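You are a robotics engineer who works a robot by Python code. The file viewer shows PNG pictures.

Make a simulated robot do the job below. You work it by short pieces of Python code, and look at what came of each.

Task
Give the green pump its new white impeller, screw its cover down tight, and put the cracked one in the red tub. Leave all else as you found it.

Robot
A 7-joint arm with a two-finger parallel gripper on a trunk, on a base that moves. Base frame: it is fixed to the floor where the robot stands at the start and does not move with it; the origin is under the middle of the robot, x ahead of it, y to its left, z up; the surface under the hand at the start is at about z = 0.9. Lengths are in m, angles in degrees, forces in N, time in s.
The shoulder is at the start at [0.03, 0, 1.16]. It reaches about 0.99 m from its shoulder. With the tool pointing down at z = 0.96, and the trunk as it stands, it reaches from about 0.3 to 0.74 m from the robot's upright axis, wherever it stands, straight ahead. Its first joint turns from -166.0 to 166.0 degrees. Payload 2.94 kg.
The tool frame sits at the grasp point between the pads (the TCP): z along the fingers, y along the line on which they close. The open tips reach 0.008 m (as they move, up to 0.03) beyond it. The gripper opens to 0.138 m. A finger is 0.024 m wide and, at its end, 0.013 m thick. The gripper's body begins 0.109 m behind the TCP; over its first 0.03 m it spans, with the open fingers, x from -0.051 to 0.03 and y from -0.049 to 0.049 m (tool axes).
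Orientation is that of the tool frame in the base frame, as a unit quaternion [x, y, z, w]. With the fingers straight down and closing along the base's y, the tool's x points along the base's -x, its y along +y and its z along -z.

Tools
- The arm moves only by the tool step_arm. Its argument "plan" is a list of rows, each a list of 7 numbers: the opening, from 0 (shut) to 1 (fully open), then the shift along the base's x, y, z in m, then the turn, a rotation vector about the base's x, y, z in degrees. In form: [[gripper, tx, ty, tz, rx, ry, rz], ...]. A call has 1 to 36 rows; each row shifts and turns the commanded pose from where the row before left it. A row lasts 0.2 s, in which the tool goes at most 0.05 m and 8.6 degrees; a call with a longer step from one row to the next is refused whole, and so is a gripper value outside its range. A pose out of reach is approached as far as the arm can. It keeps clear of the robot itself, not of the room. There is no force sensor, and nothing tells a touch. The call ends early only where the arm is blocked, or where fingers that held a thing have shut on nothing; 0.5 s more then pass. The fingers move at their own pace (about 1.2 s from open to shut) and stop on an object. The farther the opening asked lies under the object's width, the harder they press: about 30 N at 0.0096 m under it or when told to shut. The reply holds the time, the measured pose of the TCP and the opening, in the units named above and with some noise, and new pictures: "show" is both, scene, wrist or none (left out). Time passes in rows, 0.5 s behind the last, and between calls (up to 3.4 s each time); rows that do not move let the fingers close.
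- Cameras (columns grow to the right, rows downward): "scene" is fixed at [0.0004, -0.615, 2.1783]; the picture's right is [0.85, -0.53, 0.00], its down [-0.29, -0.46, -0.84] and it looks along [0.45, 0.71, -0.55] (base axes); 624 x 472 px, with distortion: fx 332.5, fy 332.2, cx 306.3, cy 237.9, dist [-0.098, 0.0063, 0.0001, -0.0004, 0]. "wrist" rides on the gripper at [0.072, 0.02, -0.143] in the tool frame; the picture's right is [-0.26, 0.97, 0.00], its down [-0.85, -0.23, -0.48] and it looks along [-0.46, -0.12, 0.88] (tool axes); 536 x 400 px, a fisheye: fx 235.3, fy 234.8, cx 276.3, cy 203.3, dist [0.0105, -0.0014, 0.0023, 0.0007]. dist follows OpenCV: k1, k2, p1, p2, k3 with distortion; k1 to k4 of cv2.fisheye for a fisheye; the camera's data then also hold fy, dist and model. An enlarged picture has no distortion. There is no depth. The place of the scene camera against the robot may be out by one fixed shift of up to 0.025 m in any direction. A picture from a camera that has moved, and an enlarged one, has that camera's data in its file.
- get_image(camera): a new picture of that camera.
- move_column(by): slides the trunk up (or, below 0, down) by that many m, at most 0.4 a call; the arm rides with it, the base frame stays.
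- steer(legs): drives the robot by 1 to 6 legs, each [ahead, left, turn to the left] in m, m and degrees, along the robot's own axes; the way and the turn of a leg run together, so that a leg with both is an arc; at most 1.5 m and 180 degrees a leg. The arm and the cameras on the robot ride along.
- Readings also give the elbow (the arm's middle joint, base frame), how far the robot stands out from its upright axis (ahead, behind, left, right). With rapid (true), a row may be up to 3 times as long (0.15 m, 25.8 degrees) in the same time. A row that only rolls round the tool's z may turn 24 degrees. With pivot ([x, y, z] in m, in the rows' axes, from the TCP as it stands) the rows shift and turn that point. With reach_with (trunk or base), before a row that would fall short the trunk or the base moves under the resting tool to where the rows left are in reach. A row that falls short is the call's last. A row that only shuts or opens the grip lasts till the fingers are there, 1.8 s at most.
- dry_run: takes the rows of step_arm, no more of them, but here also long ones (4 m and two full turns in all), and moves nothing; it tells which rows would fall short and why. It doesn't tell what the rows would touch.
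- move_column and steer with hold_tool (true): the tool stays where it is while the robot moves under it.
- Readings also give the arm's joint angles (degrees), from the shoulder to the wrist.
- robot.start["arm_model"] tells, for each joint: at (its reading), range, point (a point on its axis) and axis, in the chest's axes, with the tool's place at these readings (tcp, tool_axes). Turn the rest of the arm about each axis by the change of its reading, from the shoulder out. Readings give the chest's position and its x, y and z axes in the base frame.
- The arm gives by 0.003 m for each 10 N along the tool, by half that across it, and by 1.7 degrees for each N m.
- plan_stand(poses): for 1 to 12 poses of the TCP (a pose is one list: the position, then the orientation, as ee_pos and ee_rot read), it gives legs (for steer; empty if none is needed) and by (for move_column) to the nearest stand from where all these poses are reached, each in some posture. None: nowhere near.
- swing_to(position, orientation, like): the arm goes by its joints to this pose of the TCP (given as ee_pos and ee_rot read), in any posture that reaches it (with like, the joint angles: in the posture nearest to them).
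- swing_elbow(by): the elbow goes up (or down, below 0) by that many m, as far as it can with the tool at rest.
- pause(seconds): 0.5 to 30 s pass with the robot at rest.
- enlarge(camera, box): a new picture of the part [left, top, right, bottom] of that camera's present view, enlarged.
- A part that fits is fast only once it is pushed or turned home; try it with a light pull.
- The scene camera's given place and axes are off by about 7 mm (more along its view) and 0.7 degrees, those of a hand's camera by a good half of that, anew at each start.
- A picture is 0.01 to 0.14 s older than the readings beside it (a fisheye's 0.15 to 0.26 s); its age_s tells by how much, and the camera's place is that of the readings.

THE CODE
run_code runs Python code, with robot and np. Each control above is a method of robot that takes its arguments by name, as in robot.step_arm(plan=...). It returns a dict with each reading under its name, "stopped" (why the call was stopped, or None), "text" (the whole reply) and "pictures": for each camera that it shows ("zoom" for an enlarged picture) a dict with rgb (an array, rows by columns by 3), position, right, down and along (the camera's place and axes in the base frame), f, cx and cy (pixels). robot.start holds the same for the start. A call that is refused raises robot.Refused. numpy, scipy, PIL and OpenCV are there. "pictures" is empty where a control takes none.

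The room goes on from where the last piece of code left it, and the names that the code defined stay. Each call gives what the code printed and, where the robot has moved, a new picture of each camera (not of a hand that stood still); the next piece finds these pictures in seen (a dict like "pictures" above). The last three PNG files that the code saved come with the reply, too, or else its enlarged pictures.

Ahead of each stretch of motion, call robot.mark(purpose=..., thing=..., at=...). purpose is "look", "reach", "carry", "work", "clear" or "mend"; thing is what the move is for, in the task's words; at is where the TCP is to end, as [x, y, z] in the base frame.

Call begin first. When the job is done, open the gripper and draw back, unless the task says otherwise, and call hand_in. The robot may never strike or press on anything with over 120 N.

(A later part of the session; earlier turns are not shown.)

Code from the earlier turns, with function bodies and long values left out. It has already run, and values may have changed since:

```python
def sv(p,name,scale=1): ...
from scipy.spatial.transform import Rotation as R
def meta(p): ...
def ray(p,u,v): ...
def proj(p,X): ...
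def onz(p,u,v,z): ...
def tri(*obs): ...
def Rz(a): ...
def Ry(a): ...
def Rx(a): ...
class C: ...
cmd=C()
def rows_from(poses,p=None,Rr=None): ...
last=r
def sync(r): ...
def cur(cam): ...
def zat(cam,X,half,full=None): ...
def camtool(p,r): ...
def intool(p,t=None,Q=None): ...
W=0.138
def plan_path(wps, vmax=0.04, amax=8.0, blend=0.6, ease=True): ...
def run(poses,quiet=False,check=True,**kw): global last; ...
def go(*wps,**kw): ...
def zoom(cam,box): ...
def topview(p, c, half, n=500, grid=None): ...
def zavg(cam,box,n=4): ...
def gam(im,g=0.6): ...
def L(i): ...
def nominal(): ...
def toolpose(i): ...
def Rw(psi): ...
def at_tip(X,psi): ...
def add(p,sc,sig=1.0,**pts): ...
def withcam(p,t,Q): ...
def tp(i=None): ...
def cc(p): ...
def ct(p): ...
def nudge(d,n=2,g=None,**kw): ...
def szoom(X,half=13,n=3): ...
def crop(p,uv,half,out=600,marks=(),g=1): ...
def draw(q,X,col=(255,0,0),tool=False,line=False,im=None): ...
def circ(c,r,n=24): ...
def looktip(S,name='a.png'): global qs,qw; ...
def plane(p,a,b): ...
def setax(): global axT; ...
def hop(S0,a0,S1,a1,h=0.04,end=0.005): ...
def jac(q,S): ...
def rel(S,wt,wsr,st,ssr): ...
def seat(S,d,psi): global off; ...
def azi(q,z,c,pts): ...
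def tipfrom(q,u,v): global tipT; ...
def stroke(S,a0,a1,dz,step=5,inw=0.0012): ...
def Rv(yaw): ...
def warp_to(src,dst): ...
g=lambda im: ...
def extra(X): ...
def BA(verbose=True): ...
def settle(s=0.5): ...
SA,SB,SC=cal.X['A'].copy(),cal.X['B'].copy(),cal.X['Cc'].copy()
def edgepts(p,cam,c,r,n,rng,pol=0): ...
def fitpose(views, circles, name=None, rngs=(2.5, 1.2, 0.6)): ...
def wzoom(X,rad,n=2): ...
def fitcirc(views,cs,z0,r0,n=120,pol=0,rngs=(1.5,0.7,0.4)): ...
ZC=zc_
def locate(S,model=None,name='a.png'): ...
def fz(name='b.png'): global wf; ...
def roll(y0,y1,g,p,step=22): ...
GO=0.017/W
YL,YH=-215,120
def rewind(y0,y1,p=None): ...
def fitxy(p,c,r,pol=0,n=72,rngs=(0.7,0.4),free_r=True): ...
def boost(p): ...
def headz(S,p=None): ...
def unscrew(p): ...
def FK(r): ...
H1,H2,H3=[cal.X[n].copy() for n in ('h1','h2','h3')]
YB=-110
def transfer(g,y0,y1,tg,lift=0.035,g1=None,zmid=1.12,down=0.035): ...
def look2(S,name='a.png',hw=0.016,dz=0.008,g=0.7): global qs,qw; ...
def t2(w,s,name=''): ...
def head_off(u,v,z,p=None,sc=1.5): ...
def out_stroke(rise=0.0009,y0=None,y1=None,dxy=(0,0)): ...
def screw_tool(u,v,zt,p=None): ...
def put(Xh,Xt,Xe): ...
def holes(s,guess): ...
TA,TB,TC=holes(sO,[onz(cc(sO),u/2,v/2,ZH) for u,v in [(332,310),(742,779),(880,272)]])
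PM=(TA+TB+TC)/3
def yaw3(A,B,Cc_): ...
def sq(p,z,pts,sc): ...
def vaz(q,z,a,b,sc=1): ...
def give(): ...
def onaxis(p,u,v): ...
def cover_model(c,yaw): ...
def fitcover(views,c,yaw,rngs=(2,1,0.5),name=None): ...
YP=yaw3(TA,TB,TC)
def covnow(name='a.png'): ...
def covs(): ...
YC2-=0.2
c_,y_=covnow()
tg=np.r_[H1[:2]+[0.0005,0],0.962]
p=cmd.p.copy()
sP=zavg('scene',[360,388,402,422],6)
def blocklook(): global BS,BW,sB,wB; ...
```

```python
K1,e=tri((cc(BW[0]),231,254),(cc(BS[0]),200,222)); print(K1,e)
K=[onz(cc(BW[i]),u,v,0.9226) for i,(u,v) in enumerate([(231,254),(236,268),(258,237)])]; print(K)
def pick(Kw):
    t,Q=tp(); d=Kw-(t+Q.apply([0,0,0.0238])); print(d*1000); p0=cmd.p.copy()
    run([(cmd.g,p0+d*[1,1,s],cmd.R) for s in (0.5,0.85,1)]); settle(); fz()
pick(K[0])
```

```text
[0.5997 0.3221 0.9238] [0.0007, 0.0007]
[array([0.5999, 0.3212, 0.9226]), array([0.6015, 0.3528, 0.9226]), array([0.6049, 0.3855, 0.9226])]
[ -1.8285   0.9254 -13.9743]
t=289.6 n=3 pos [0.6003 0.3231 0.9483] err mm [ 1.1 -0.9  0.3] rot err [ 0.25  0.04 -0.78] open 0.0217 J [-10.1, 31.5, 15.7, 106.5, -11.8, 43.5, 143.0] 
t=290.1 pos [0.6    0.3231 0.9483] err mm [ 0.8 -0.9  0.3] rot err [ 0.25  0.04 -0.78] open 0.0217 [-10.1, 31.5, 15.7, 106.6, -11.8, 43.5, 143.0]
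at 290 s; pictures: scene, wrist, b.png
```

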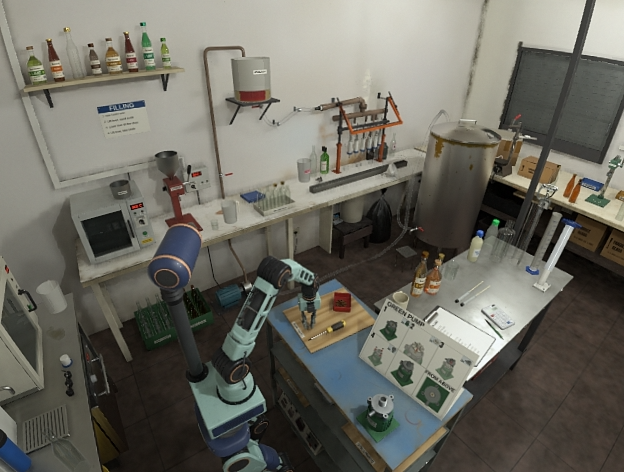

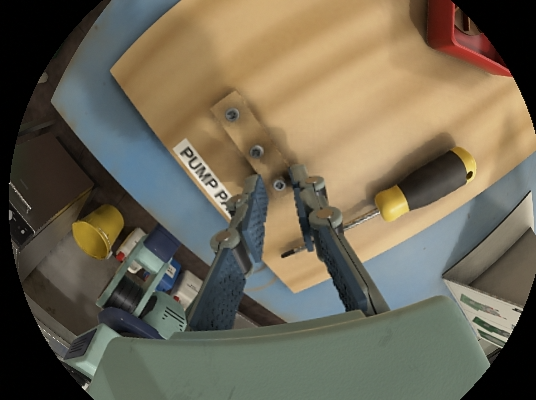

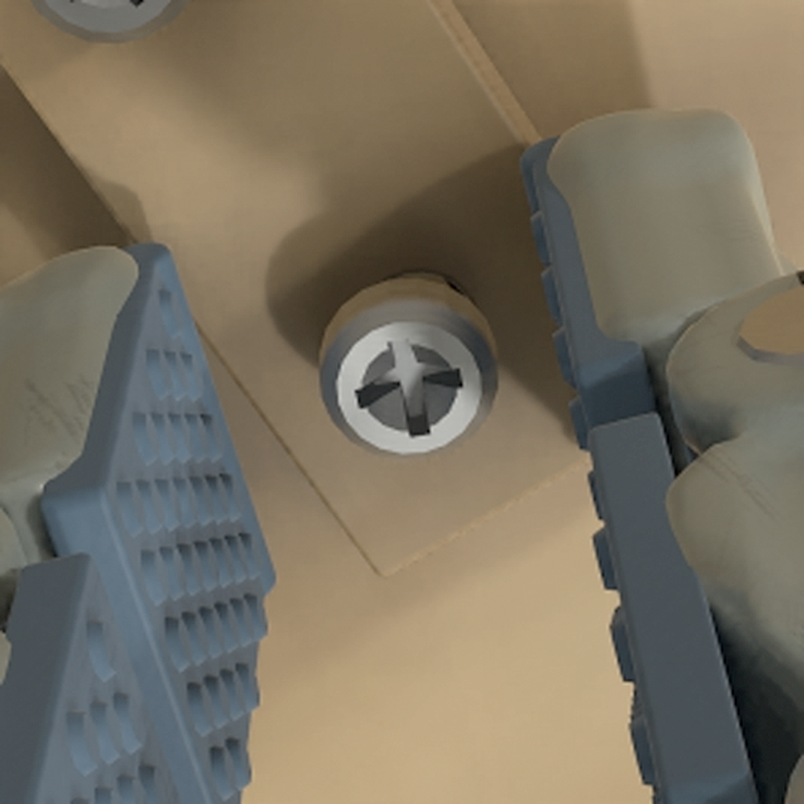

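```python
YIN=-138
def grab_and_carry(u,v,T):
    d=head_off(u,v,0.923); p=cmd.p+[d[0]*0.7,d[1]*0.7,np.clip(0.9472-tp()[0][2],-0.002,0.002)]
    run([(cmd.g,p,cmd.R),(cmd.g,p,cmd.R),(0,p,cmd.R)]); assert 0.009<last['opening']<0.012
    tg=np.r_[T[:2]+[0.0003,0.0003],ZC+0.024+0.0137+0.005]
    robot.mark(purpose='carry',thing='cover screw',at=(tg-[0,0,0.01]).tolist())
    run(transfer(0,YB,YIN,tg,lift=0.03,down=0.038)); settle(); look2(np.r_[T[:2],ZC],dz=0.008)
grab_and_carry(409,387,TA)
```

```text
head [0.6006 0.322  0.923 ] from tips mm [ 0.9 -0.1  0.5] act-cmd [ 0.5 -1.9  0.5]
t=291.3 n=3 pos [0.6007 0.3232 0.9461] err mm [ 0.8 -0.7 -0.6] rot err [ 0.25  0.04 -0.78] open 0.011 J [-10.2, 31.7, 15.7, 106.6, -11.9, 43.2, 143.1] 
t=295.1 n=17 pos [ 0.5498 -0.1691  1.0698] err mm [ 2.   0.9 -3.9] rot err [ 0.08 -0.21 -0.67] open 0.011 J [35.0, 23.2, -4.7, 95.2, 2.3, 61.6, 98.1] 
t=295.6 pos [ 0.5498 -0.1688  1.0703] err mm [ 2.   1.2 -3.4] rot err [ 0.08 -0.21 -0.67] open 0.011 [35.0, 23.2, -4.7, 95.2, 2.3, 61.6, 98.1]
at 296 s; pictures: scene, wrist, a.png
```

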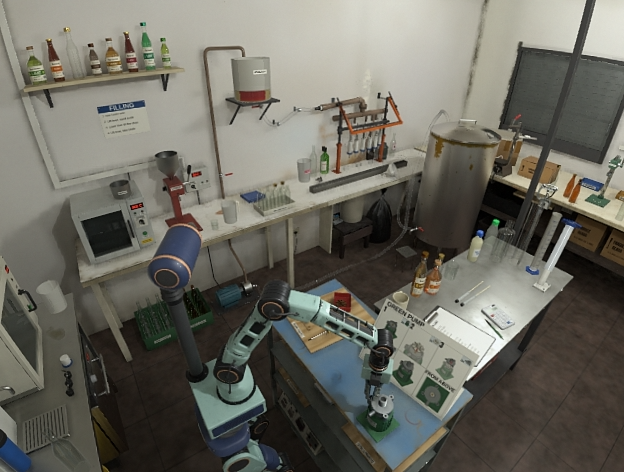

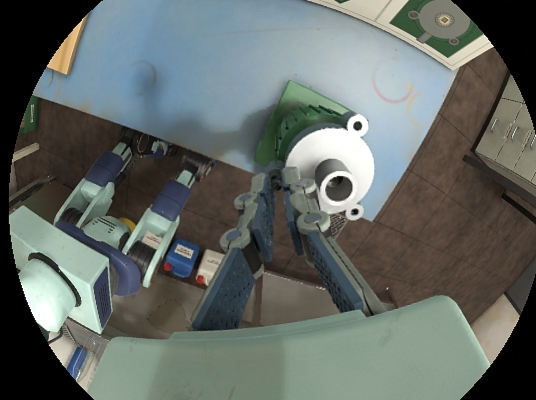

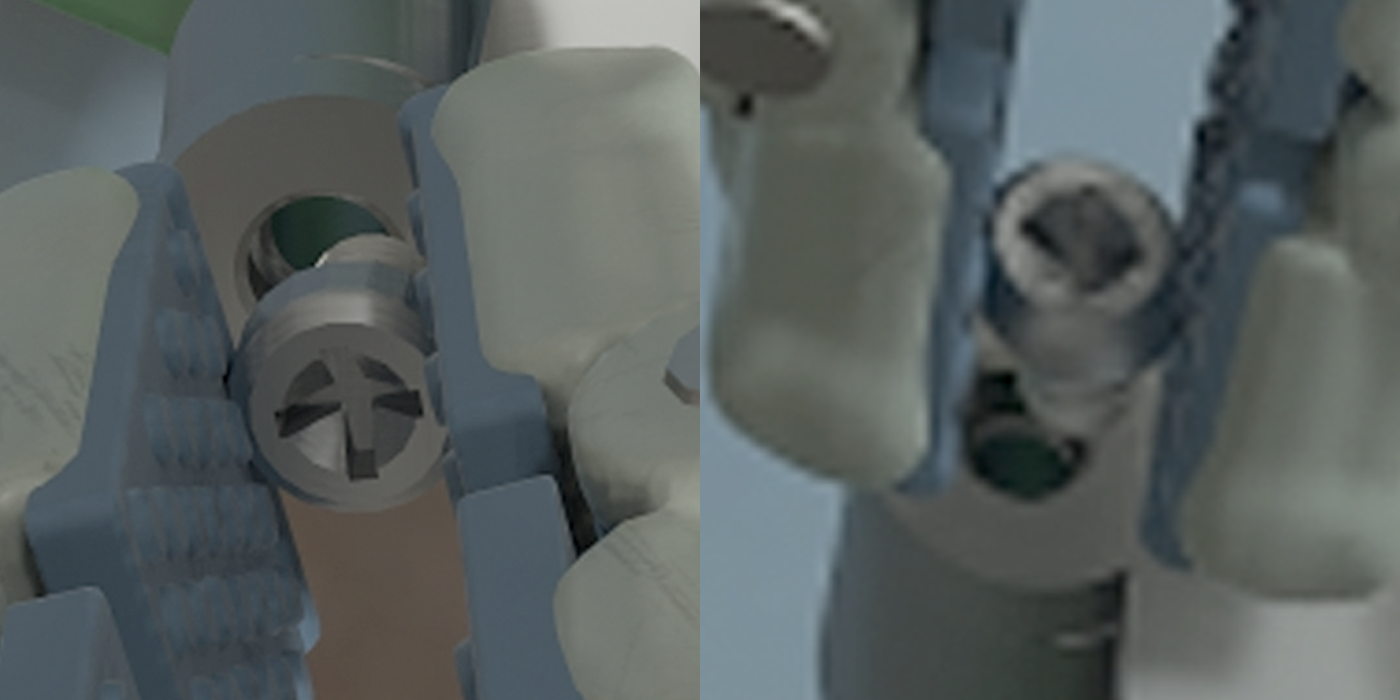

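```python
Xh=t2((320,270),(328,432),'hole'); Xt=t2((349,413),(382,238),'head'); Xe=t2((368,286),(372,378),'end'); print((Xt-Xh)*1000,(Xe-Xh)*1000,TA)
```

```text
hole [ 0.5475 -0.1694  1.0304] [0.0005, 0.0005] tool mm [ 0.2 -1.3 40. ]
head [ 0.5485 -0.17    1.0481] [0.0002, 0.0002] tool mm [ 0.6 -0.2 22.3]
end [ 0.5493 -0.1705  1.0352] [0.0001, 0.0001] tool mm [ 0.9  0.8 35.2]
[ 0.9717 -0.6041 17.6607] [ 1.8209 -1.1531  4.7477] [ 0.5475 -0.1703  1.0262]
at 296 s; pictures: none, as the robot has not moved
```

```python
def insert(Xh,Xt,Xe,bias=(0,0),depth=0.0080,frac=0.8):
    a=(Xe-Xt)/np.linalg.norm(Xe-Xt); v=np.cross(a,[0,0,-1.])*frac
    if np.degrees(np.linalg.norm(v))<1.6: v*=0
    print('tilt fix',np.degrees(v)); t,Q=tp(); eT=Q.inv().apply(Xe-t); e0=cmd.p+cmd.R.apply(eT); Rn=R.from_rotvec(v)*cmd.R
    d=Xh-Xe; dz=Xh[2]+depth-Xt[2]; global ET; ET=eT
    run([(0,e0+[d[0]+bias[0],d[1]+bias[1],dz*s]-Rn.apply(eT),Rn) for s in (0.1,0.25,0.5,0.75,1)]); settle()
insert(Xh,Xt,Xe,(0.1,-0.3)); look2(np.r_[TA[:2],ZC],dz=0.005)
```

```text
tilt fix [1.9429 3.0051 0.    ]
Traceback (most recent call last):
  File "code96", line 8, in <module>
    insert(Xh,Xt,Xe,(0.1,-0.3)); look2(np.r_[TA[:2],ZC],dz=0.005)
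    ~~~~~~^^^^^^^^^^^^^^^^^^^^^
  File "code96", line 7, in insert
    run([(0,e0+[d[0]+bias[0],d[1]+bias[1],dz*s]-Rn.apply(eT),Rn) for s in (0.1,0.25,0.5,0.75,1)]); settle()
    ~~~^^^^^^^^^^^^^^^^^^^^^^^^^^^^^^^^^^^^^^^^^^^^^^^^^^^^^^^^^^^^^^^^^^^^^^^^^^^^^^^^^^^^^^^^^^
  File "code10", line 32, in run
    if 'every row is in reach' not in d: raise Exception('DRY: '+d)
                                         ^^^^^^^^^^^^^^^^^^^^^^^^^^
Exception: DRY: would fall short: row 1, 2, 3, 4, 5 (row 1: the arm is stretched; short by 0.109 m and 1.0 degrees; no clear posture reaches the last pose from here; it does with the base 0.141 m ahead and -0.141 to the left; with reach_with the robot looks for a place from which the rows are in reach)
at 296 s; pictures: scene, wrist
```

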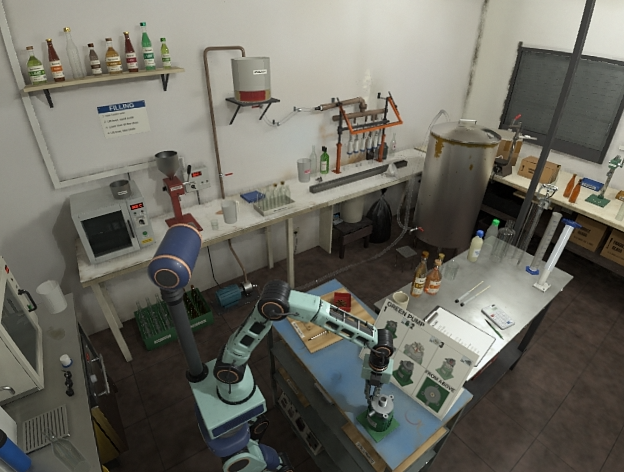

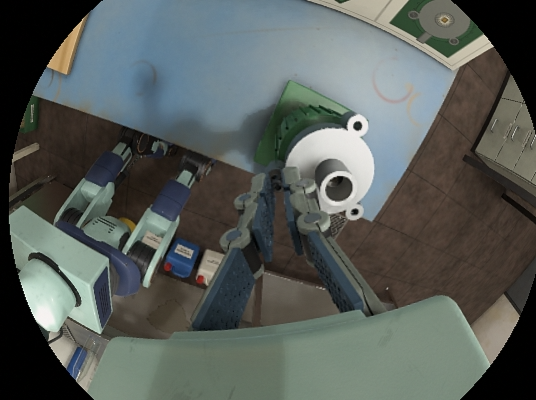

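```python
insert(Xh,Xt,Xe,(0.0001,-0.0003)); look2(np.r_[TA[:2],ZC],dz=0.005)
```

```text
tilt fix [1.9429 3.0051 0.    ]
t=296.9 n=5 pos [ 0.5492 -0.1703  1.0609] err mm [ 1.3  0.1 -3.2] rot err [-0.05 -0.3  -0.78] open 0.011 J [34.8, 26.1, -4.9, 92.1, 2.1, 65.1, 98.3] 
t=297.4 pos [ 0.5492 -0.1703  1.0611] err mm [ 1.3  0.1 -3. ] rot err [-0.05 -0.3  -0.78] open 0.011 [34.8, 26.1, -4.9, 92.1, 2.1, 65.1, 98.3]
at 297 s; pictures: scene, wrist, a.png
```

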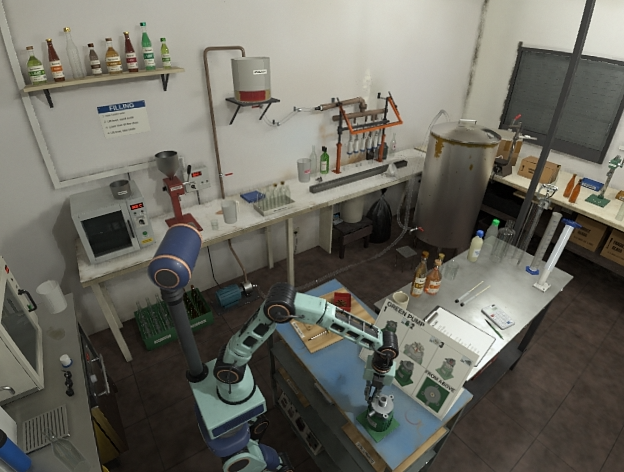

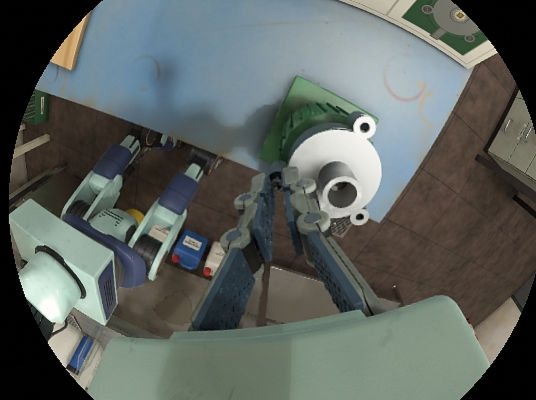

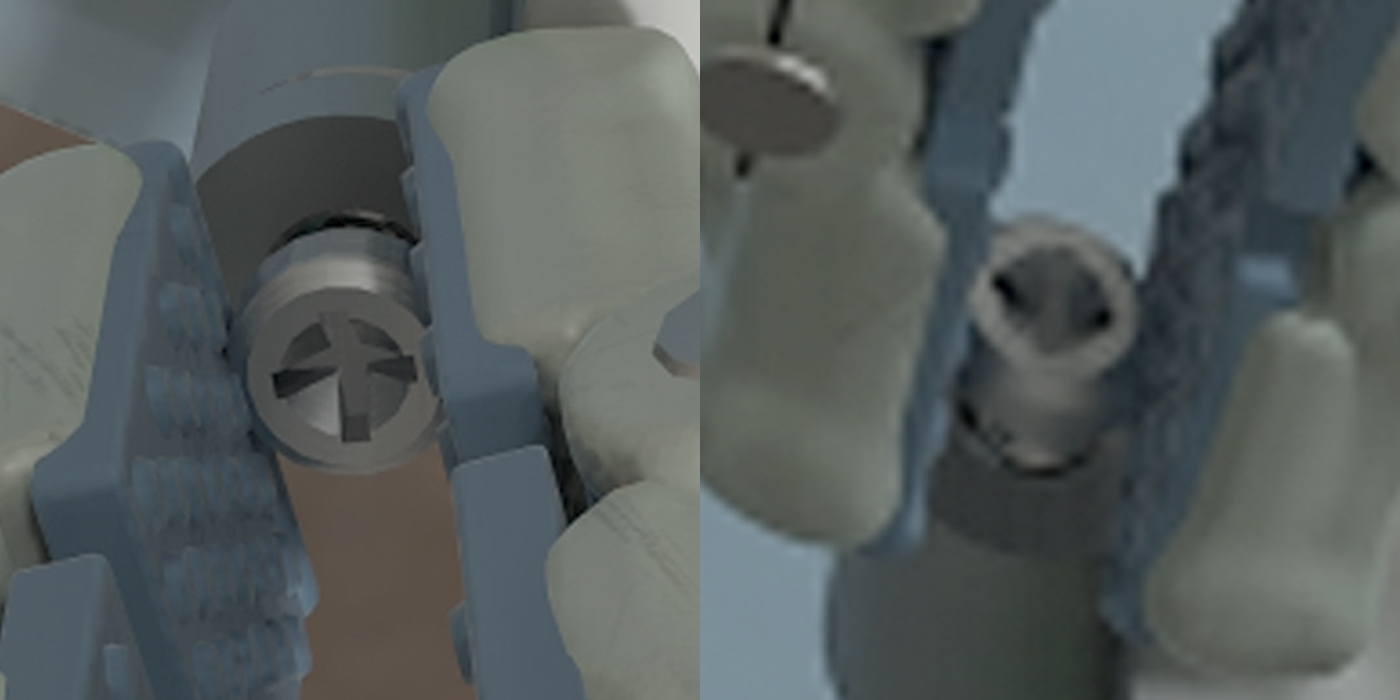

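```python
t2((345,377),(353,298),'head')
robot.mark(purpose='work',thing='cover screw',at=[*TA[:2],1.063])
run([(GO,cmd.p.copy(),cmd.R)]); settle(); look2(np.r_[TA[:2],ZC],dz=0.005)
```

```text
head [ 0.5478 -0.1699  1.0398] [0.0002, 0.0002] tool mm [ 0.9 -0.6 22.6]
t=297.9 n=1 pos [ 0.5472 -0.1708  1.062 ] err mm [-0.7 -0.4 -2.1] rot err [ 0.25  0.19 -0.78] open 0.0167 J [34.8, 26.3, -4.9, 91.8, 2.0, 65.7, 98.3] 
t=298.4 pos [ 0.5474 -0.1708  1.0621] err mm [-0.5 -0.4 -2. ] rot err [ 0.25  0.19 -0.78] open 0.0167 [34.8, 26.4, -4.9, 91.8, 2.0, 65.7, 98.3]
at 298 s; pictures: scene, wrist, a.png
```

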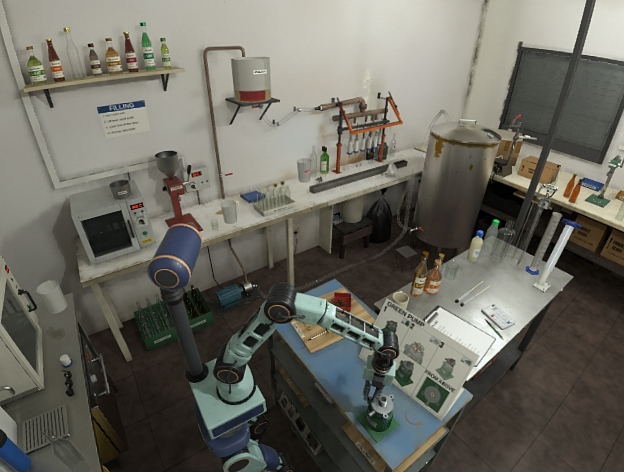

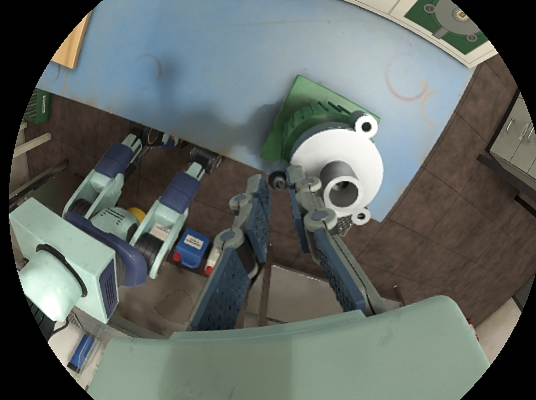

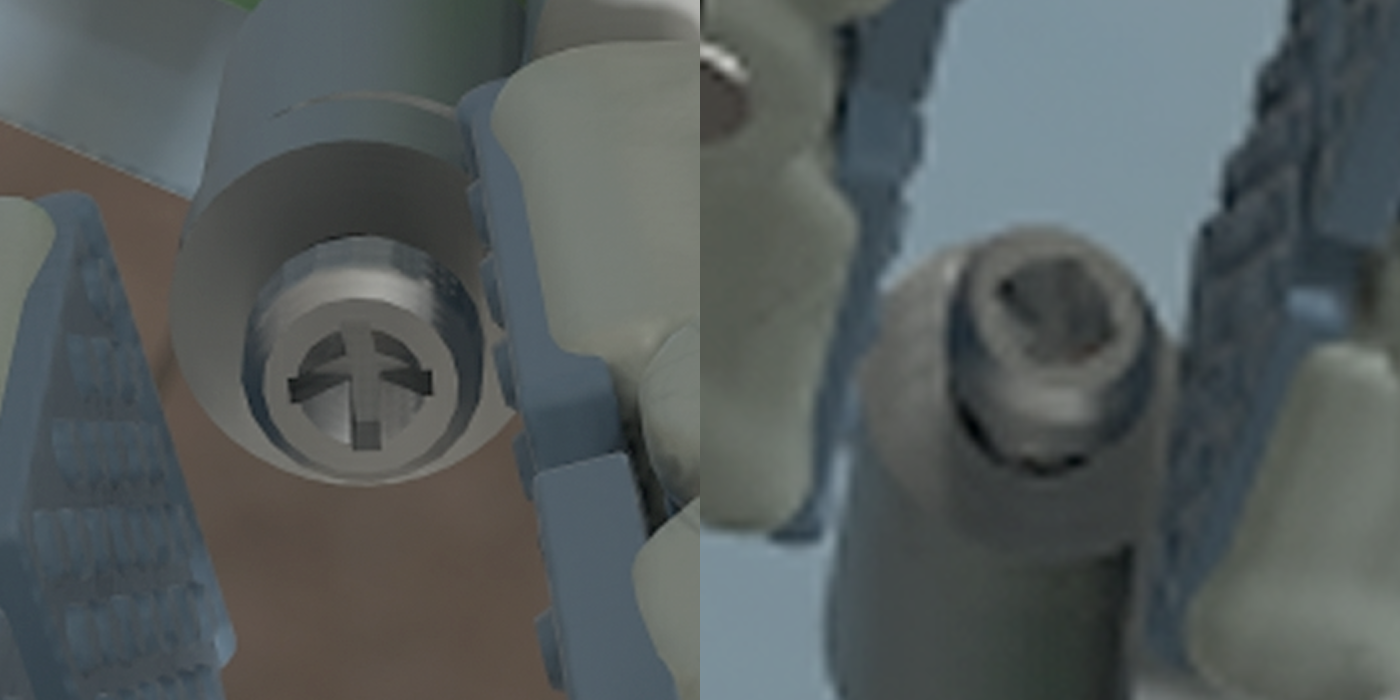

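```python
XA0=t2((361,386),(357,310),'head')
p=np.r_[TA[:2]+[0.0003,0.0007],1.0635]
run([(GO,p,Rv(YIN+7))]+roll(YIN+7,YH,GO,p,23.9)); settle(); fz()
```

```text
head [ 0.5476 -0.1706  1.0398] [0.0004, 0.0004] tool mm [ 1.7  0.8 23.4]
t=301.3 n=12 pos [ 0.5487 -0.1704  1.0628] err mm [ 0.9 -0.8 -0.7] rot err [-0.04  0.16 -0.67] open 0.0167 J [73.9, 31.1, 48.2, 95.8, -25.4, 64.7, -138.1] 
t=301.8 pos [ 0.5487 -0.1703  1.0626] err mm [ 0.9 -0.7 -0.9] rot err [-0.1   0.06 -0.93] open 0.0167 [73.8, 31.1, 48.1, 95.9, -25.3, 64.7, -137.9]
at 302 s; pictures: scene, wrist, b.png
```

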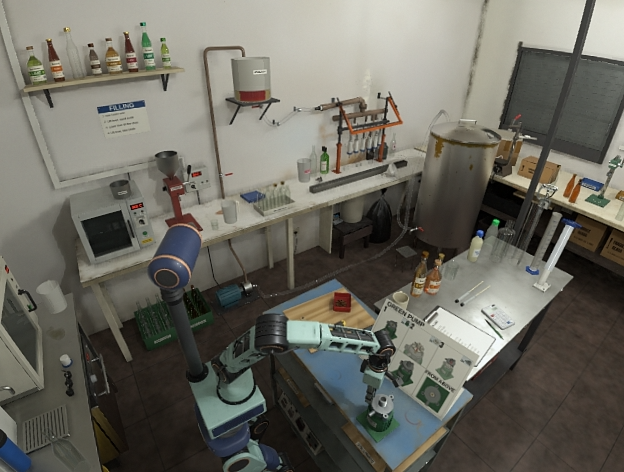

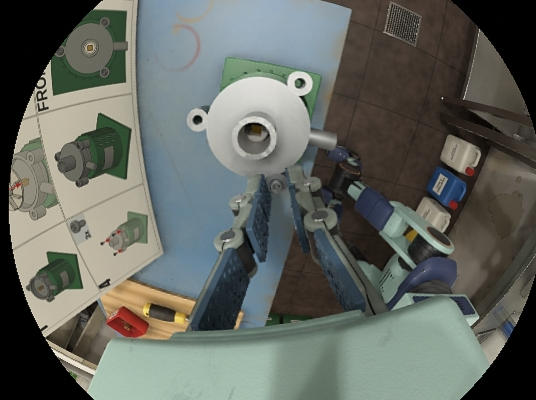

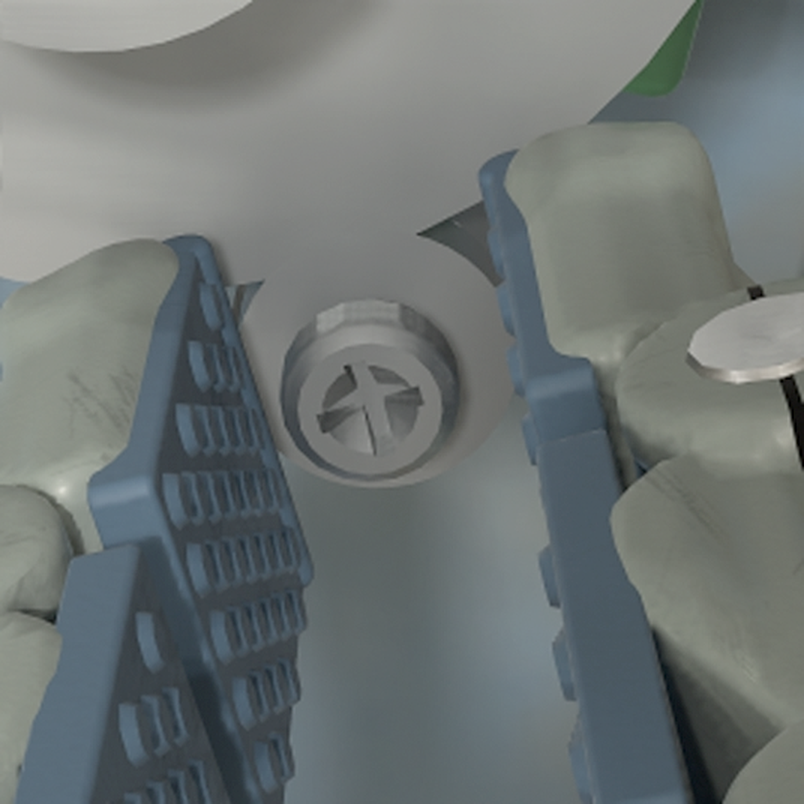

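```python
d=head_off(371,407,1.0392)
p=cmd.p+[d[0]*0.7,d[1]*0.7,0]; q=p-[0,0,0.002]
run([(GO,p,cmd.R),(0,p,cmd.R),(0,q,cmd.R)]+roll(YH,YL,0,q,22.5)); settle(); fz(); locate(SA,name=None)
p2=p-[0,0,0.0007]
run([(0,p2,cmd.R),(GO,p2,cmd.R)]+roll(YL,-143.3,GO,p2,23.95)); settle(); look2(np.r_[TA[:2],ZC],dz=0.005)
```

```text
head [ 0.5484 -0.1695  1.0392] from tips mm [1.4 0.7 1.7] act-cmd [-0.8 -0.5 -0. ]
t=306.0 n=18 pos [ 0.5489 -0.1697  1.0616] err mm [ 0.1 -0.5  0.1] rot err [-0.29 -0.15 -0.38] open 0.0108 J [23.0, 24.6, -20.0, 96.0, 9.3, 60.7, 169.5] 
t=306.5 pos [ 0.5489 -0.1696  1.0616] err mm [ 0.1 -0.4  0.1] rot err [-0.4  -0.12 -0.38] open 0.0108 [22.9, 24.6, -20.0, 96.0, 9.2, 60.7, 169.6]
fit d [ 1.05 -1.82 -0.19  2.35  2.48  5.38] inliers 200 / 220 rms 0.32
S in tool mm [-1.16 -0.06 30.8 ] gap 2.5 world offset of tips [ 0.91 -0.71] act-cmd [-0.  -2.5  0.3]
t=308.5 n=5 pos [ 0.548  -0.1697  1.0613] err mm [-0.8 -0.5 -1.5] rot err [ 0.11  0.04 -0.34] open 0.0167 J [34.4, 23.6, -5.2, 95.9, 2.3, 60.7, 103.2] 
t=309.0 pos [ 0.5481 -0.1693  1.0615] err mm [-0.7 -0.1 -1.3] rot err [ 0.11  0.04 -0.59] open 0.0167 [34.3, 23.6, -5.2, 95.9, 2.4, 60.7, 103.4]
at 309 s; pictures: scene, wrist, b.png, a.png
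```

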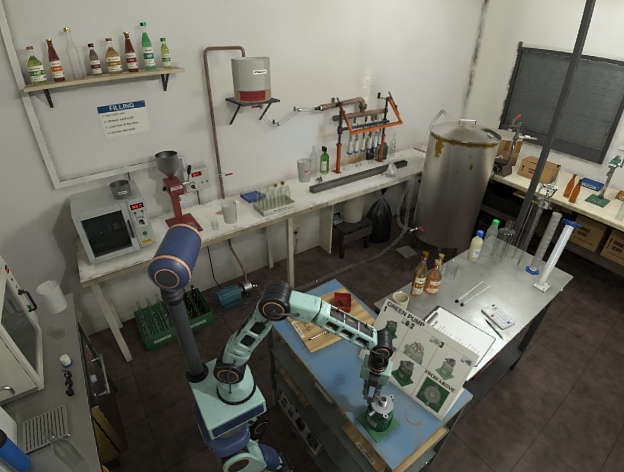

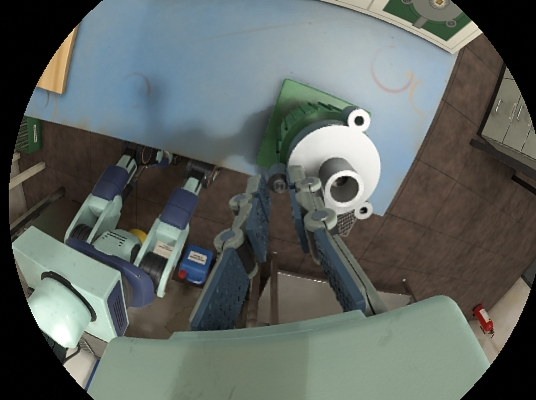

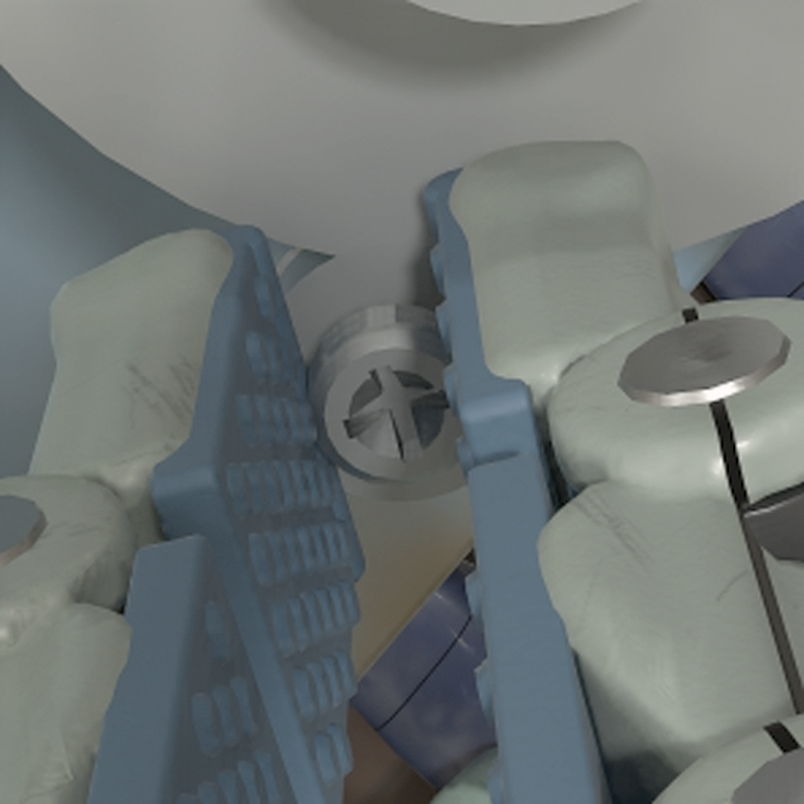

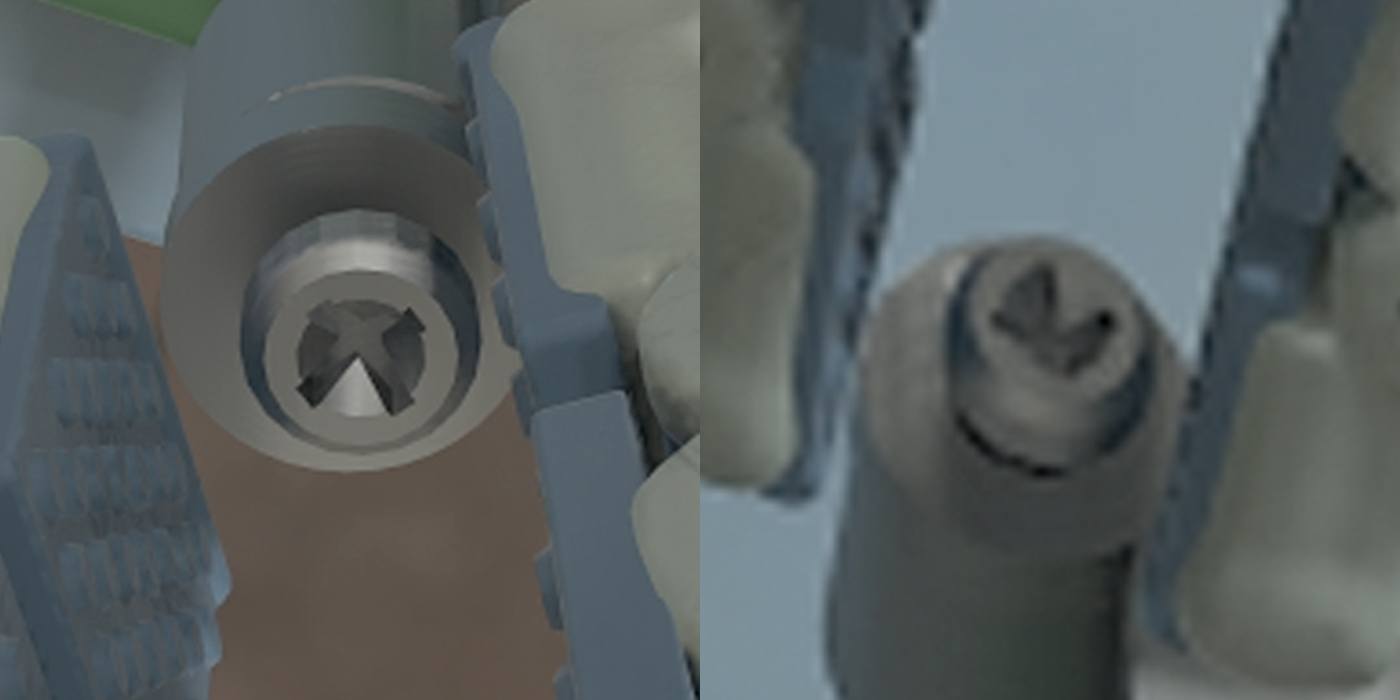

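```python
def height(T,u,v,q=None):
    o,dv=ray(cc(q or qs),u,v); s_=((T-o)[:2]@dv[:2])/(dv[:2]@dv[:2]); X=o+s_*dv; print('head top above cover',round((X[2]-ZC)*1e3,2),'side',round(np.linalg.norm((X-T)[:2])*1e3,2)); return X[2]-ZC
height(TA,354,320); t2((361,358),(354,320))
def yawnow(): 
    return cmd.yw
cmd.yw=-143.3
def in_stroke(z,y0=None,y1=None,press=0.0008):
    y0=YH if y0 is None else y0; y1=YL if y1 is None else y1
    p=cmd.p.copy(); q=np.r_[p[:2],z]; ps=[]
    if cmd.g==0: ps+=[(GO,p,cmd.R)]
    ps+=roll(cmd.yw,y0,GO,p,23.95)+[(GO,q,Rv(y0)),(0,q,Rv(y0))]
    if press: q=q-[0,0,press]; ps+=[(0,q,Rv(y0))]
    ps+=roll(y0,y1,0,q,22.5); r=run(ps); cmd.yw=y1; assert 0.009<r['opening']<0.012
def peek(T):
    p=cmd.p.copy(); run([(GO,p,cmd.R)]+roll(cmd.yw,-143.3,GO,p,23.95)); cmd.yw=-143.3; settle(); look2(np.r_[T[:2],ZC],dz=0.005)
in_stroke(1.0626); in_stroke(1.0618); peek(TA)
```

```text
head top above cover 7.71 side 0.1
 [ 0.548  -0.1703  1.038 ] [0.0004, 0.0004] tool mm [-0.4  0.4 24.4]
t=315.8 n=29 pos [ 0.5484 -0.1692  1.0592] err mm [-0.4 -0.  -2.6] rot err [-0.03 -0.11 -0.75] open 0.0107 J [23.6, 24.5, -19.3, 96.2, 9.0, 60.6, 169.9] 
t=323.5 n=33 pos [ 0.548  -0.1689  1.0592] err mm [-0.8  0.3 -1.8] rot err [-0.14 -0.07 -0.89] open 0.0103 J [22.2, 24.8, -21.0, 96.2, 9.9, 60.7, 169.4] 
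t=325.0 n=4 pos [ 0.5489 -0.1698  1.0615] err mm [ 0.1 -0.6  0.5] rot err [-0.18  0.18 -0.48] open 0.0172 J [33.2, 23.9, -6.7, 95.7, 2.9, 60.6, 102.8] 
t=325.5 pos [ 0.549  -0.1697  1.0615] err mm [ 0.2 -0.5  0.5] rot err [-0.18  0.18 -0.59] open 0.0172 [33.2, 23.9, -6.7, 95.8, 2.9, 60.5, 103.0]
at 326 s; pictures: scene, wrist, a.png
```

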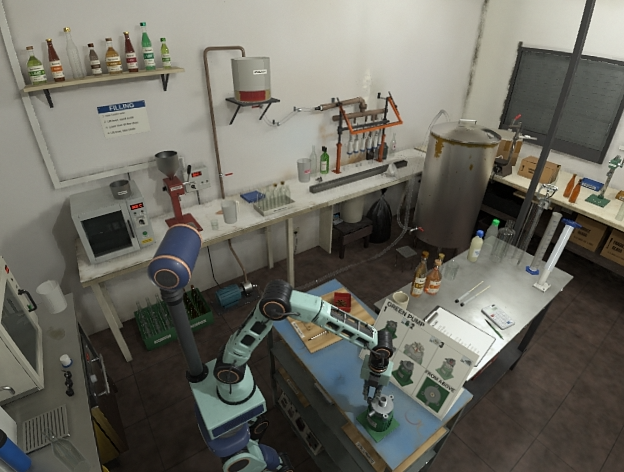

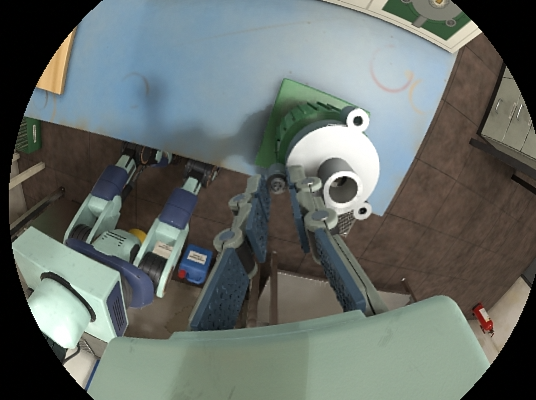

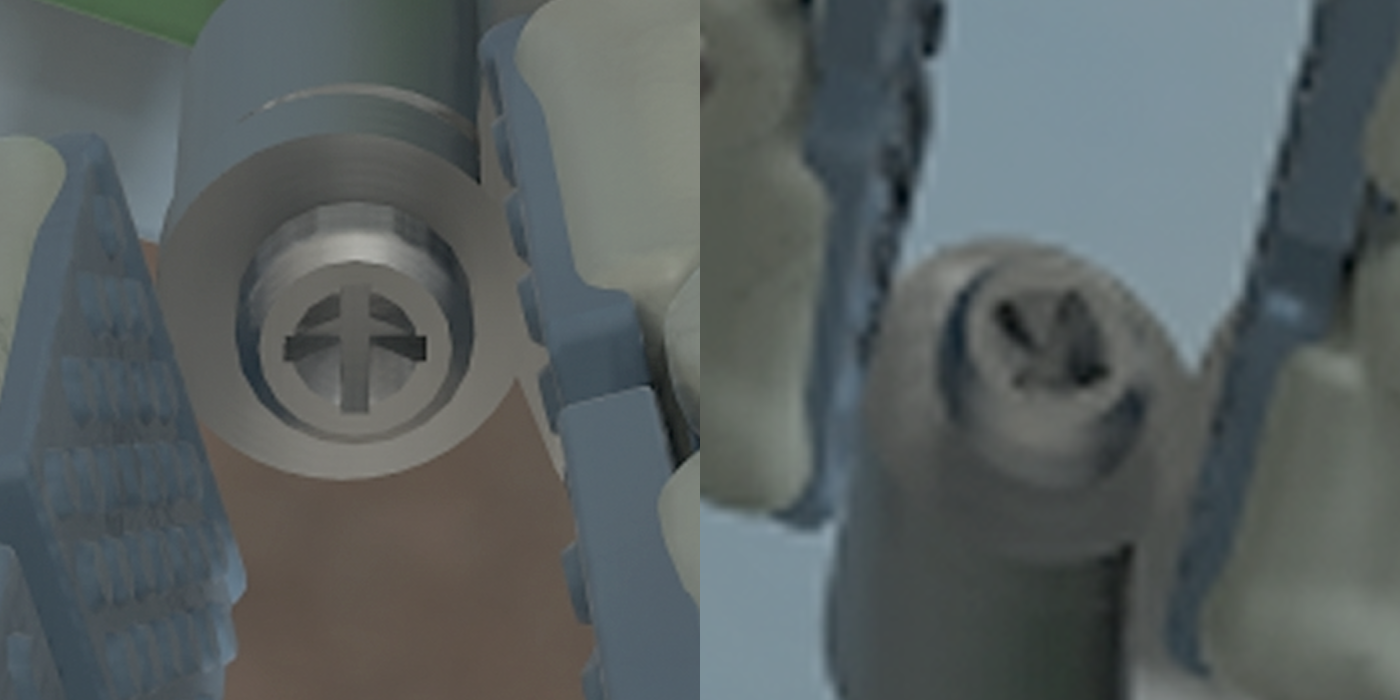

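```python
import inspect
print(height(TA,351,338))
```

```text
head top above cover 6.07 side 0.07
0.006068710932023658
at 326 s; pictures: none, as the robot has not moved
```

```python
robot.mark(purpose='work',thing='cover screw',at=[cmd.p[0],cmd.p[1],1.0604])
in_stroke(1.0609,press=0.0005); peek(TA)
```

```text
t=332.5 n=29 pos [ 0.5481 -0.169   1.0603] err mm [-0.7  0.2 -0.1] rot err [-0.07  0.14 -0.89] open 0.0105 J [21.9, 25.1, -21.5, 96.0, 10.1, 61.0, 169.1] 
t=334.0 n=4 pos [ 0.5487 -0.1702  1.0616] err mm [-0.1 -1.   1.2] rot err [-0.33  0.25 -0.45] open 0.0172 J [33.0, 23.8, -6.7, 95.9, 2.6, 60.4, 103.1] 
t=334.5 pos [ 0.5485 -0.1702  1.0615] err mm [-0.3 -1.   1.1] rot err [-0.07 -0.14 -0.12] open 0.0172 [33.4, 23.7, -6.5, 96.1, 3.0, 60.1, 102.4]
at 334 s; pictures: scene, wrist, a.png
```

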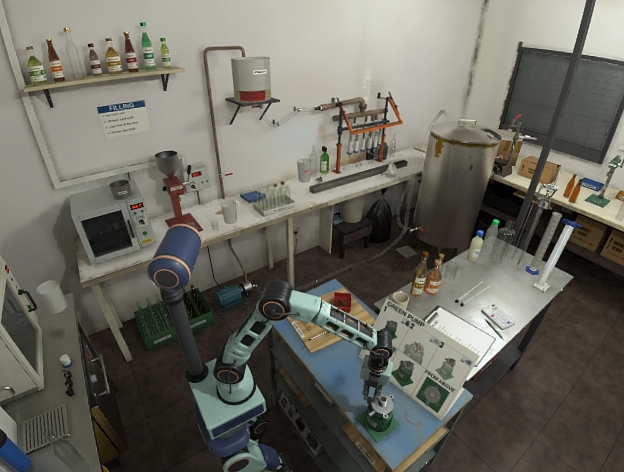

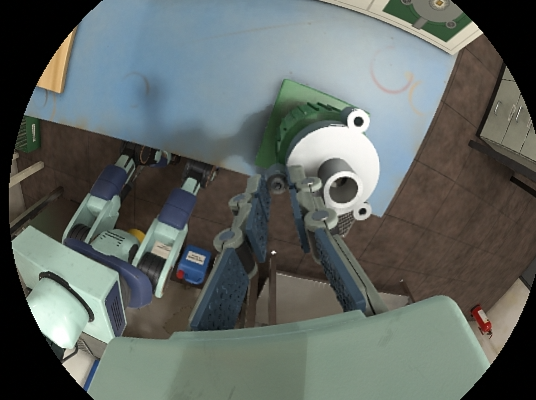

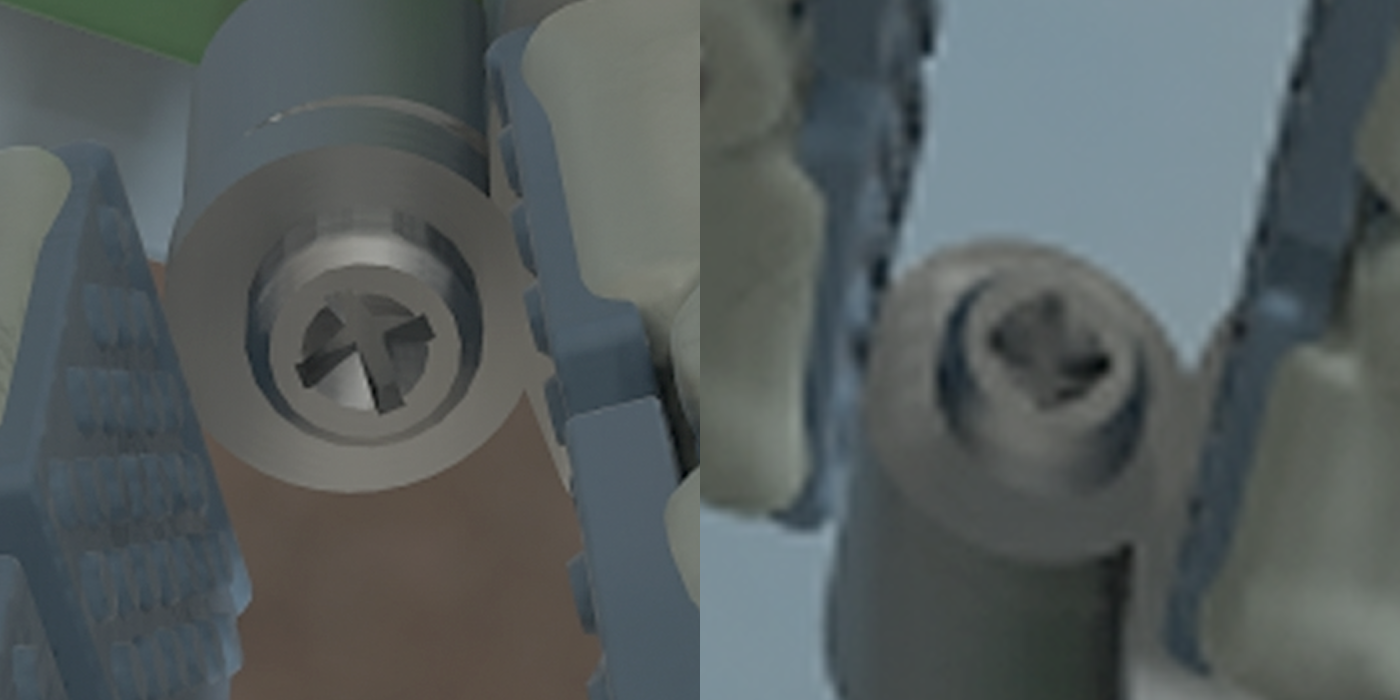

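```python
height(TA,350,348)
qwA,qsA=qw,qs
print(azi(qw,1.036,(365,349),[(428,326),(392,408),(303,375),(340,295)]))
ims=[]
for T in (TB,TC):
    M=np.r_[T[:2],ZC]; w=wzoom(M,0.016,3); cw=cc(w); q=crop(w,proj(cw,M)[0],w['f']*0.012/np.linalg.norm(M-cw['position']),600,g=0.6); ims.append(q['rgb'])
sv(np.hstack(ims),'a.png')
```

```text
head top above cover 5.17 side 0.02
az 43.2 r mm 3.08
az 44.3 r mm 3.22
az 46.1 r mm 3.12
az 44.6 r mm 2.91
None
at 334 s; pictures: a.png
```

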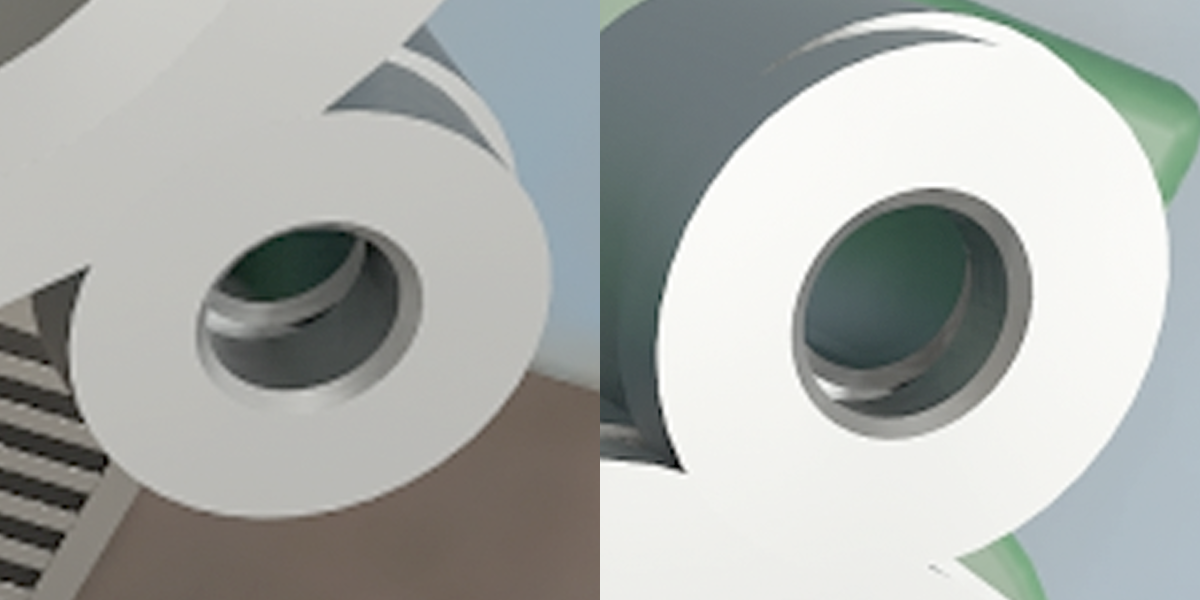

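```python
robot.mark(purpose='work',thing='cover screw',at=[cmd.p[0],cmd.p[1],1.0600])
in_stroke(1.0601,press=0); peek(TA)
```

```text
t=341.0 n=28 pos [ 0.5484 -0.1699  1.0595] err mm [-0.4 -0.7 -0.6] rot err [-0.29  0.21  0.2 ] open 0.0108 J [22.8, 24.9, -20.1, 95.9, 9.1, 60.8, 169.0] 
t=342.4 n=4 pos [ 0.5487 -0.1702  1.0605] err mm [-0.1 -1.   0.4] rot err [-0.36  0.   -0.45] open 0.0176 J [32.3, 23.7, -7.9, 96.2, 3.4, 60.1, 102.3] 
t=342.9 pos [ 0.5486 -0.1702  1.0605] err mm [-0.2 -1.   0.4] rot err [-0.36  0.   -0.45] open 0.0176 [32.3, 23.7, -7.9, 96.2, 3.4, 60.1, 102.3]
at 343 s; pictures: scene, wrist, a.png
```

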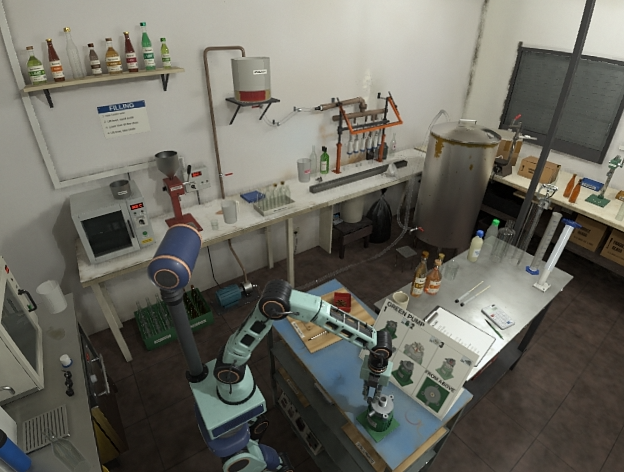

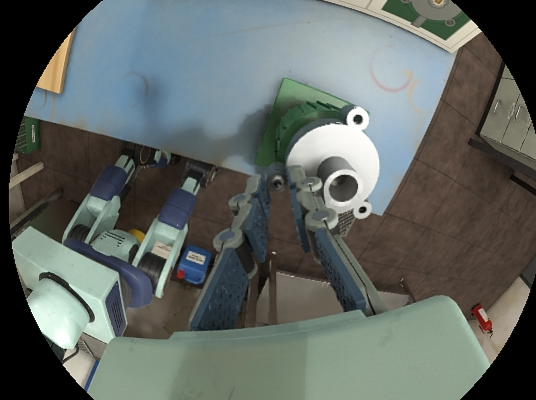

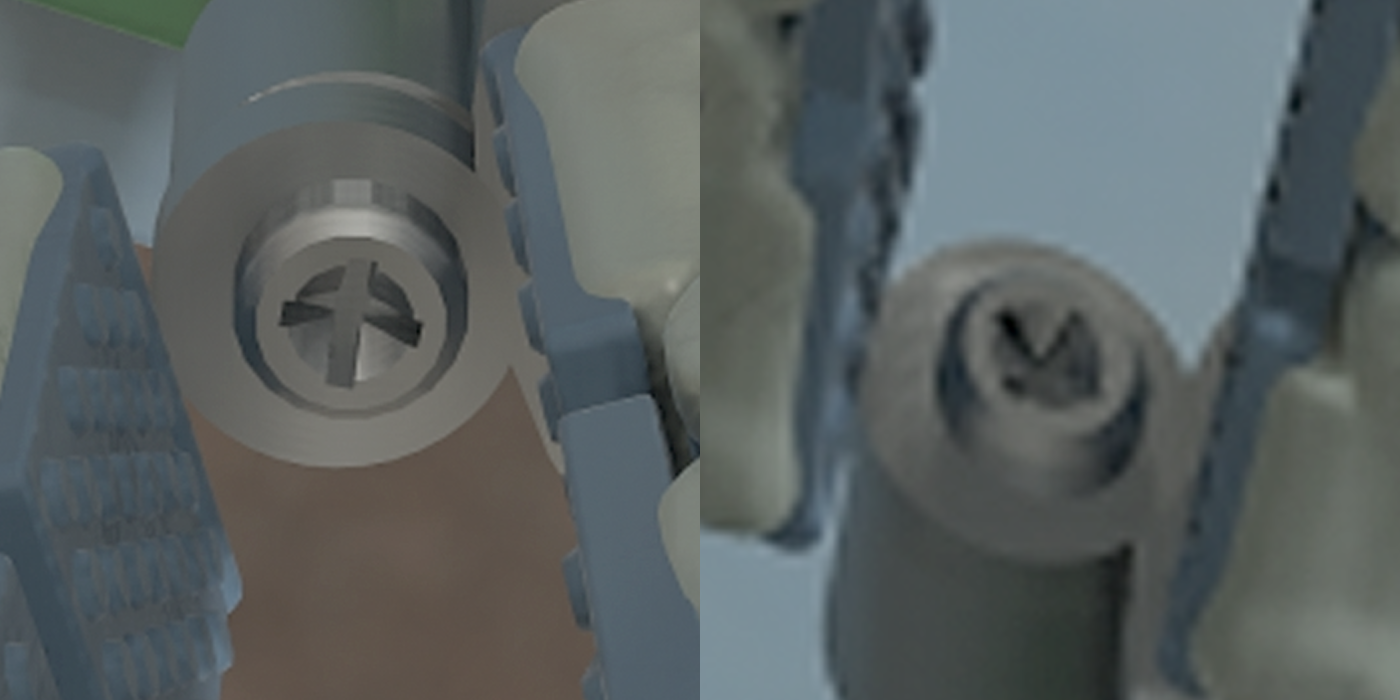

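```python
azi(qw,1.0357,(351,324),[(420,334),(340,386),(281,313),(362,260)])
import cv2
def shift(a,b,box):
    l,t,r_,bt=box; A=cv2.cvtColor(a,cv2.COLOR_RGB2GRAY).astype(np.float32); B=cv2.cvtColor(b,cv2.COLOR_RGB2GRAY).astype(np.float32)
    m=cv2.matchTemplate(B[t-20:bt+20,l-20:r_+20],A[t:bt,l:r_],cv2.TM_CCOEFF_NORMED); y,x=np.unravel_index(m.argmax(),m.shape); return x-20,y-20,m.max()
print(shift(qsA['rgb'],qs['rgb'],(240,420,450,520)),shift(qsA['rgb'],qs['rgb'],(150,500,450,620)),shift(qsA['rgb'],qs['rgb'],(200,225,400,262)))
sv(np.hstack([qsA['rgb'][200:600,150:550],qs['rgb'][200:600,150:550]]),'a.png',1.7)
```

```text
az 12.0 r mm 3.19
az 12.1 r mm 3.15
az 11.3 r mm 3.23
az 12.3 r mm 3.19
(np.int64(0), np.int64(2), np.float32(0.980287)) (np.int64(0), np.int64(0), np.float32(0.99336034)) (np.int64(0), np.int64(0), np.float32(0.99444574))
at 343 s; pictures: a.png
```

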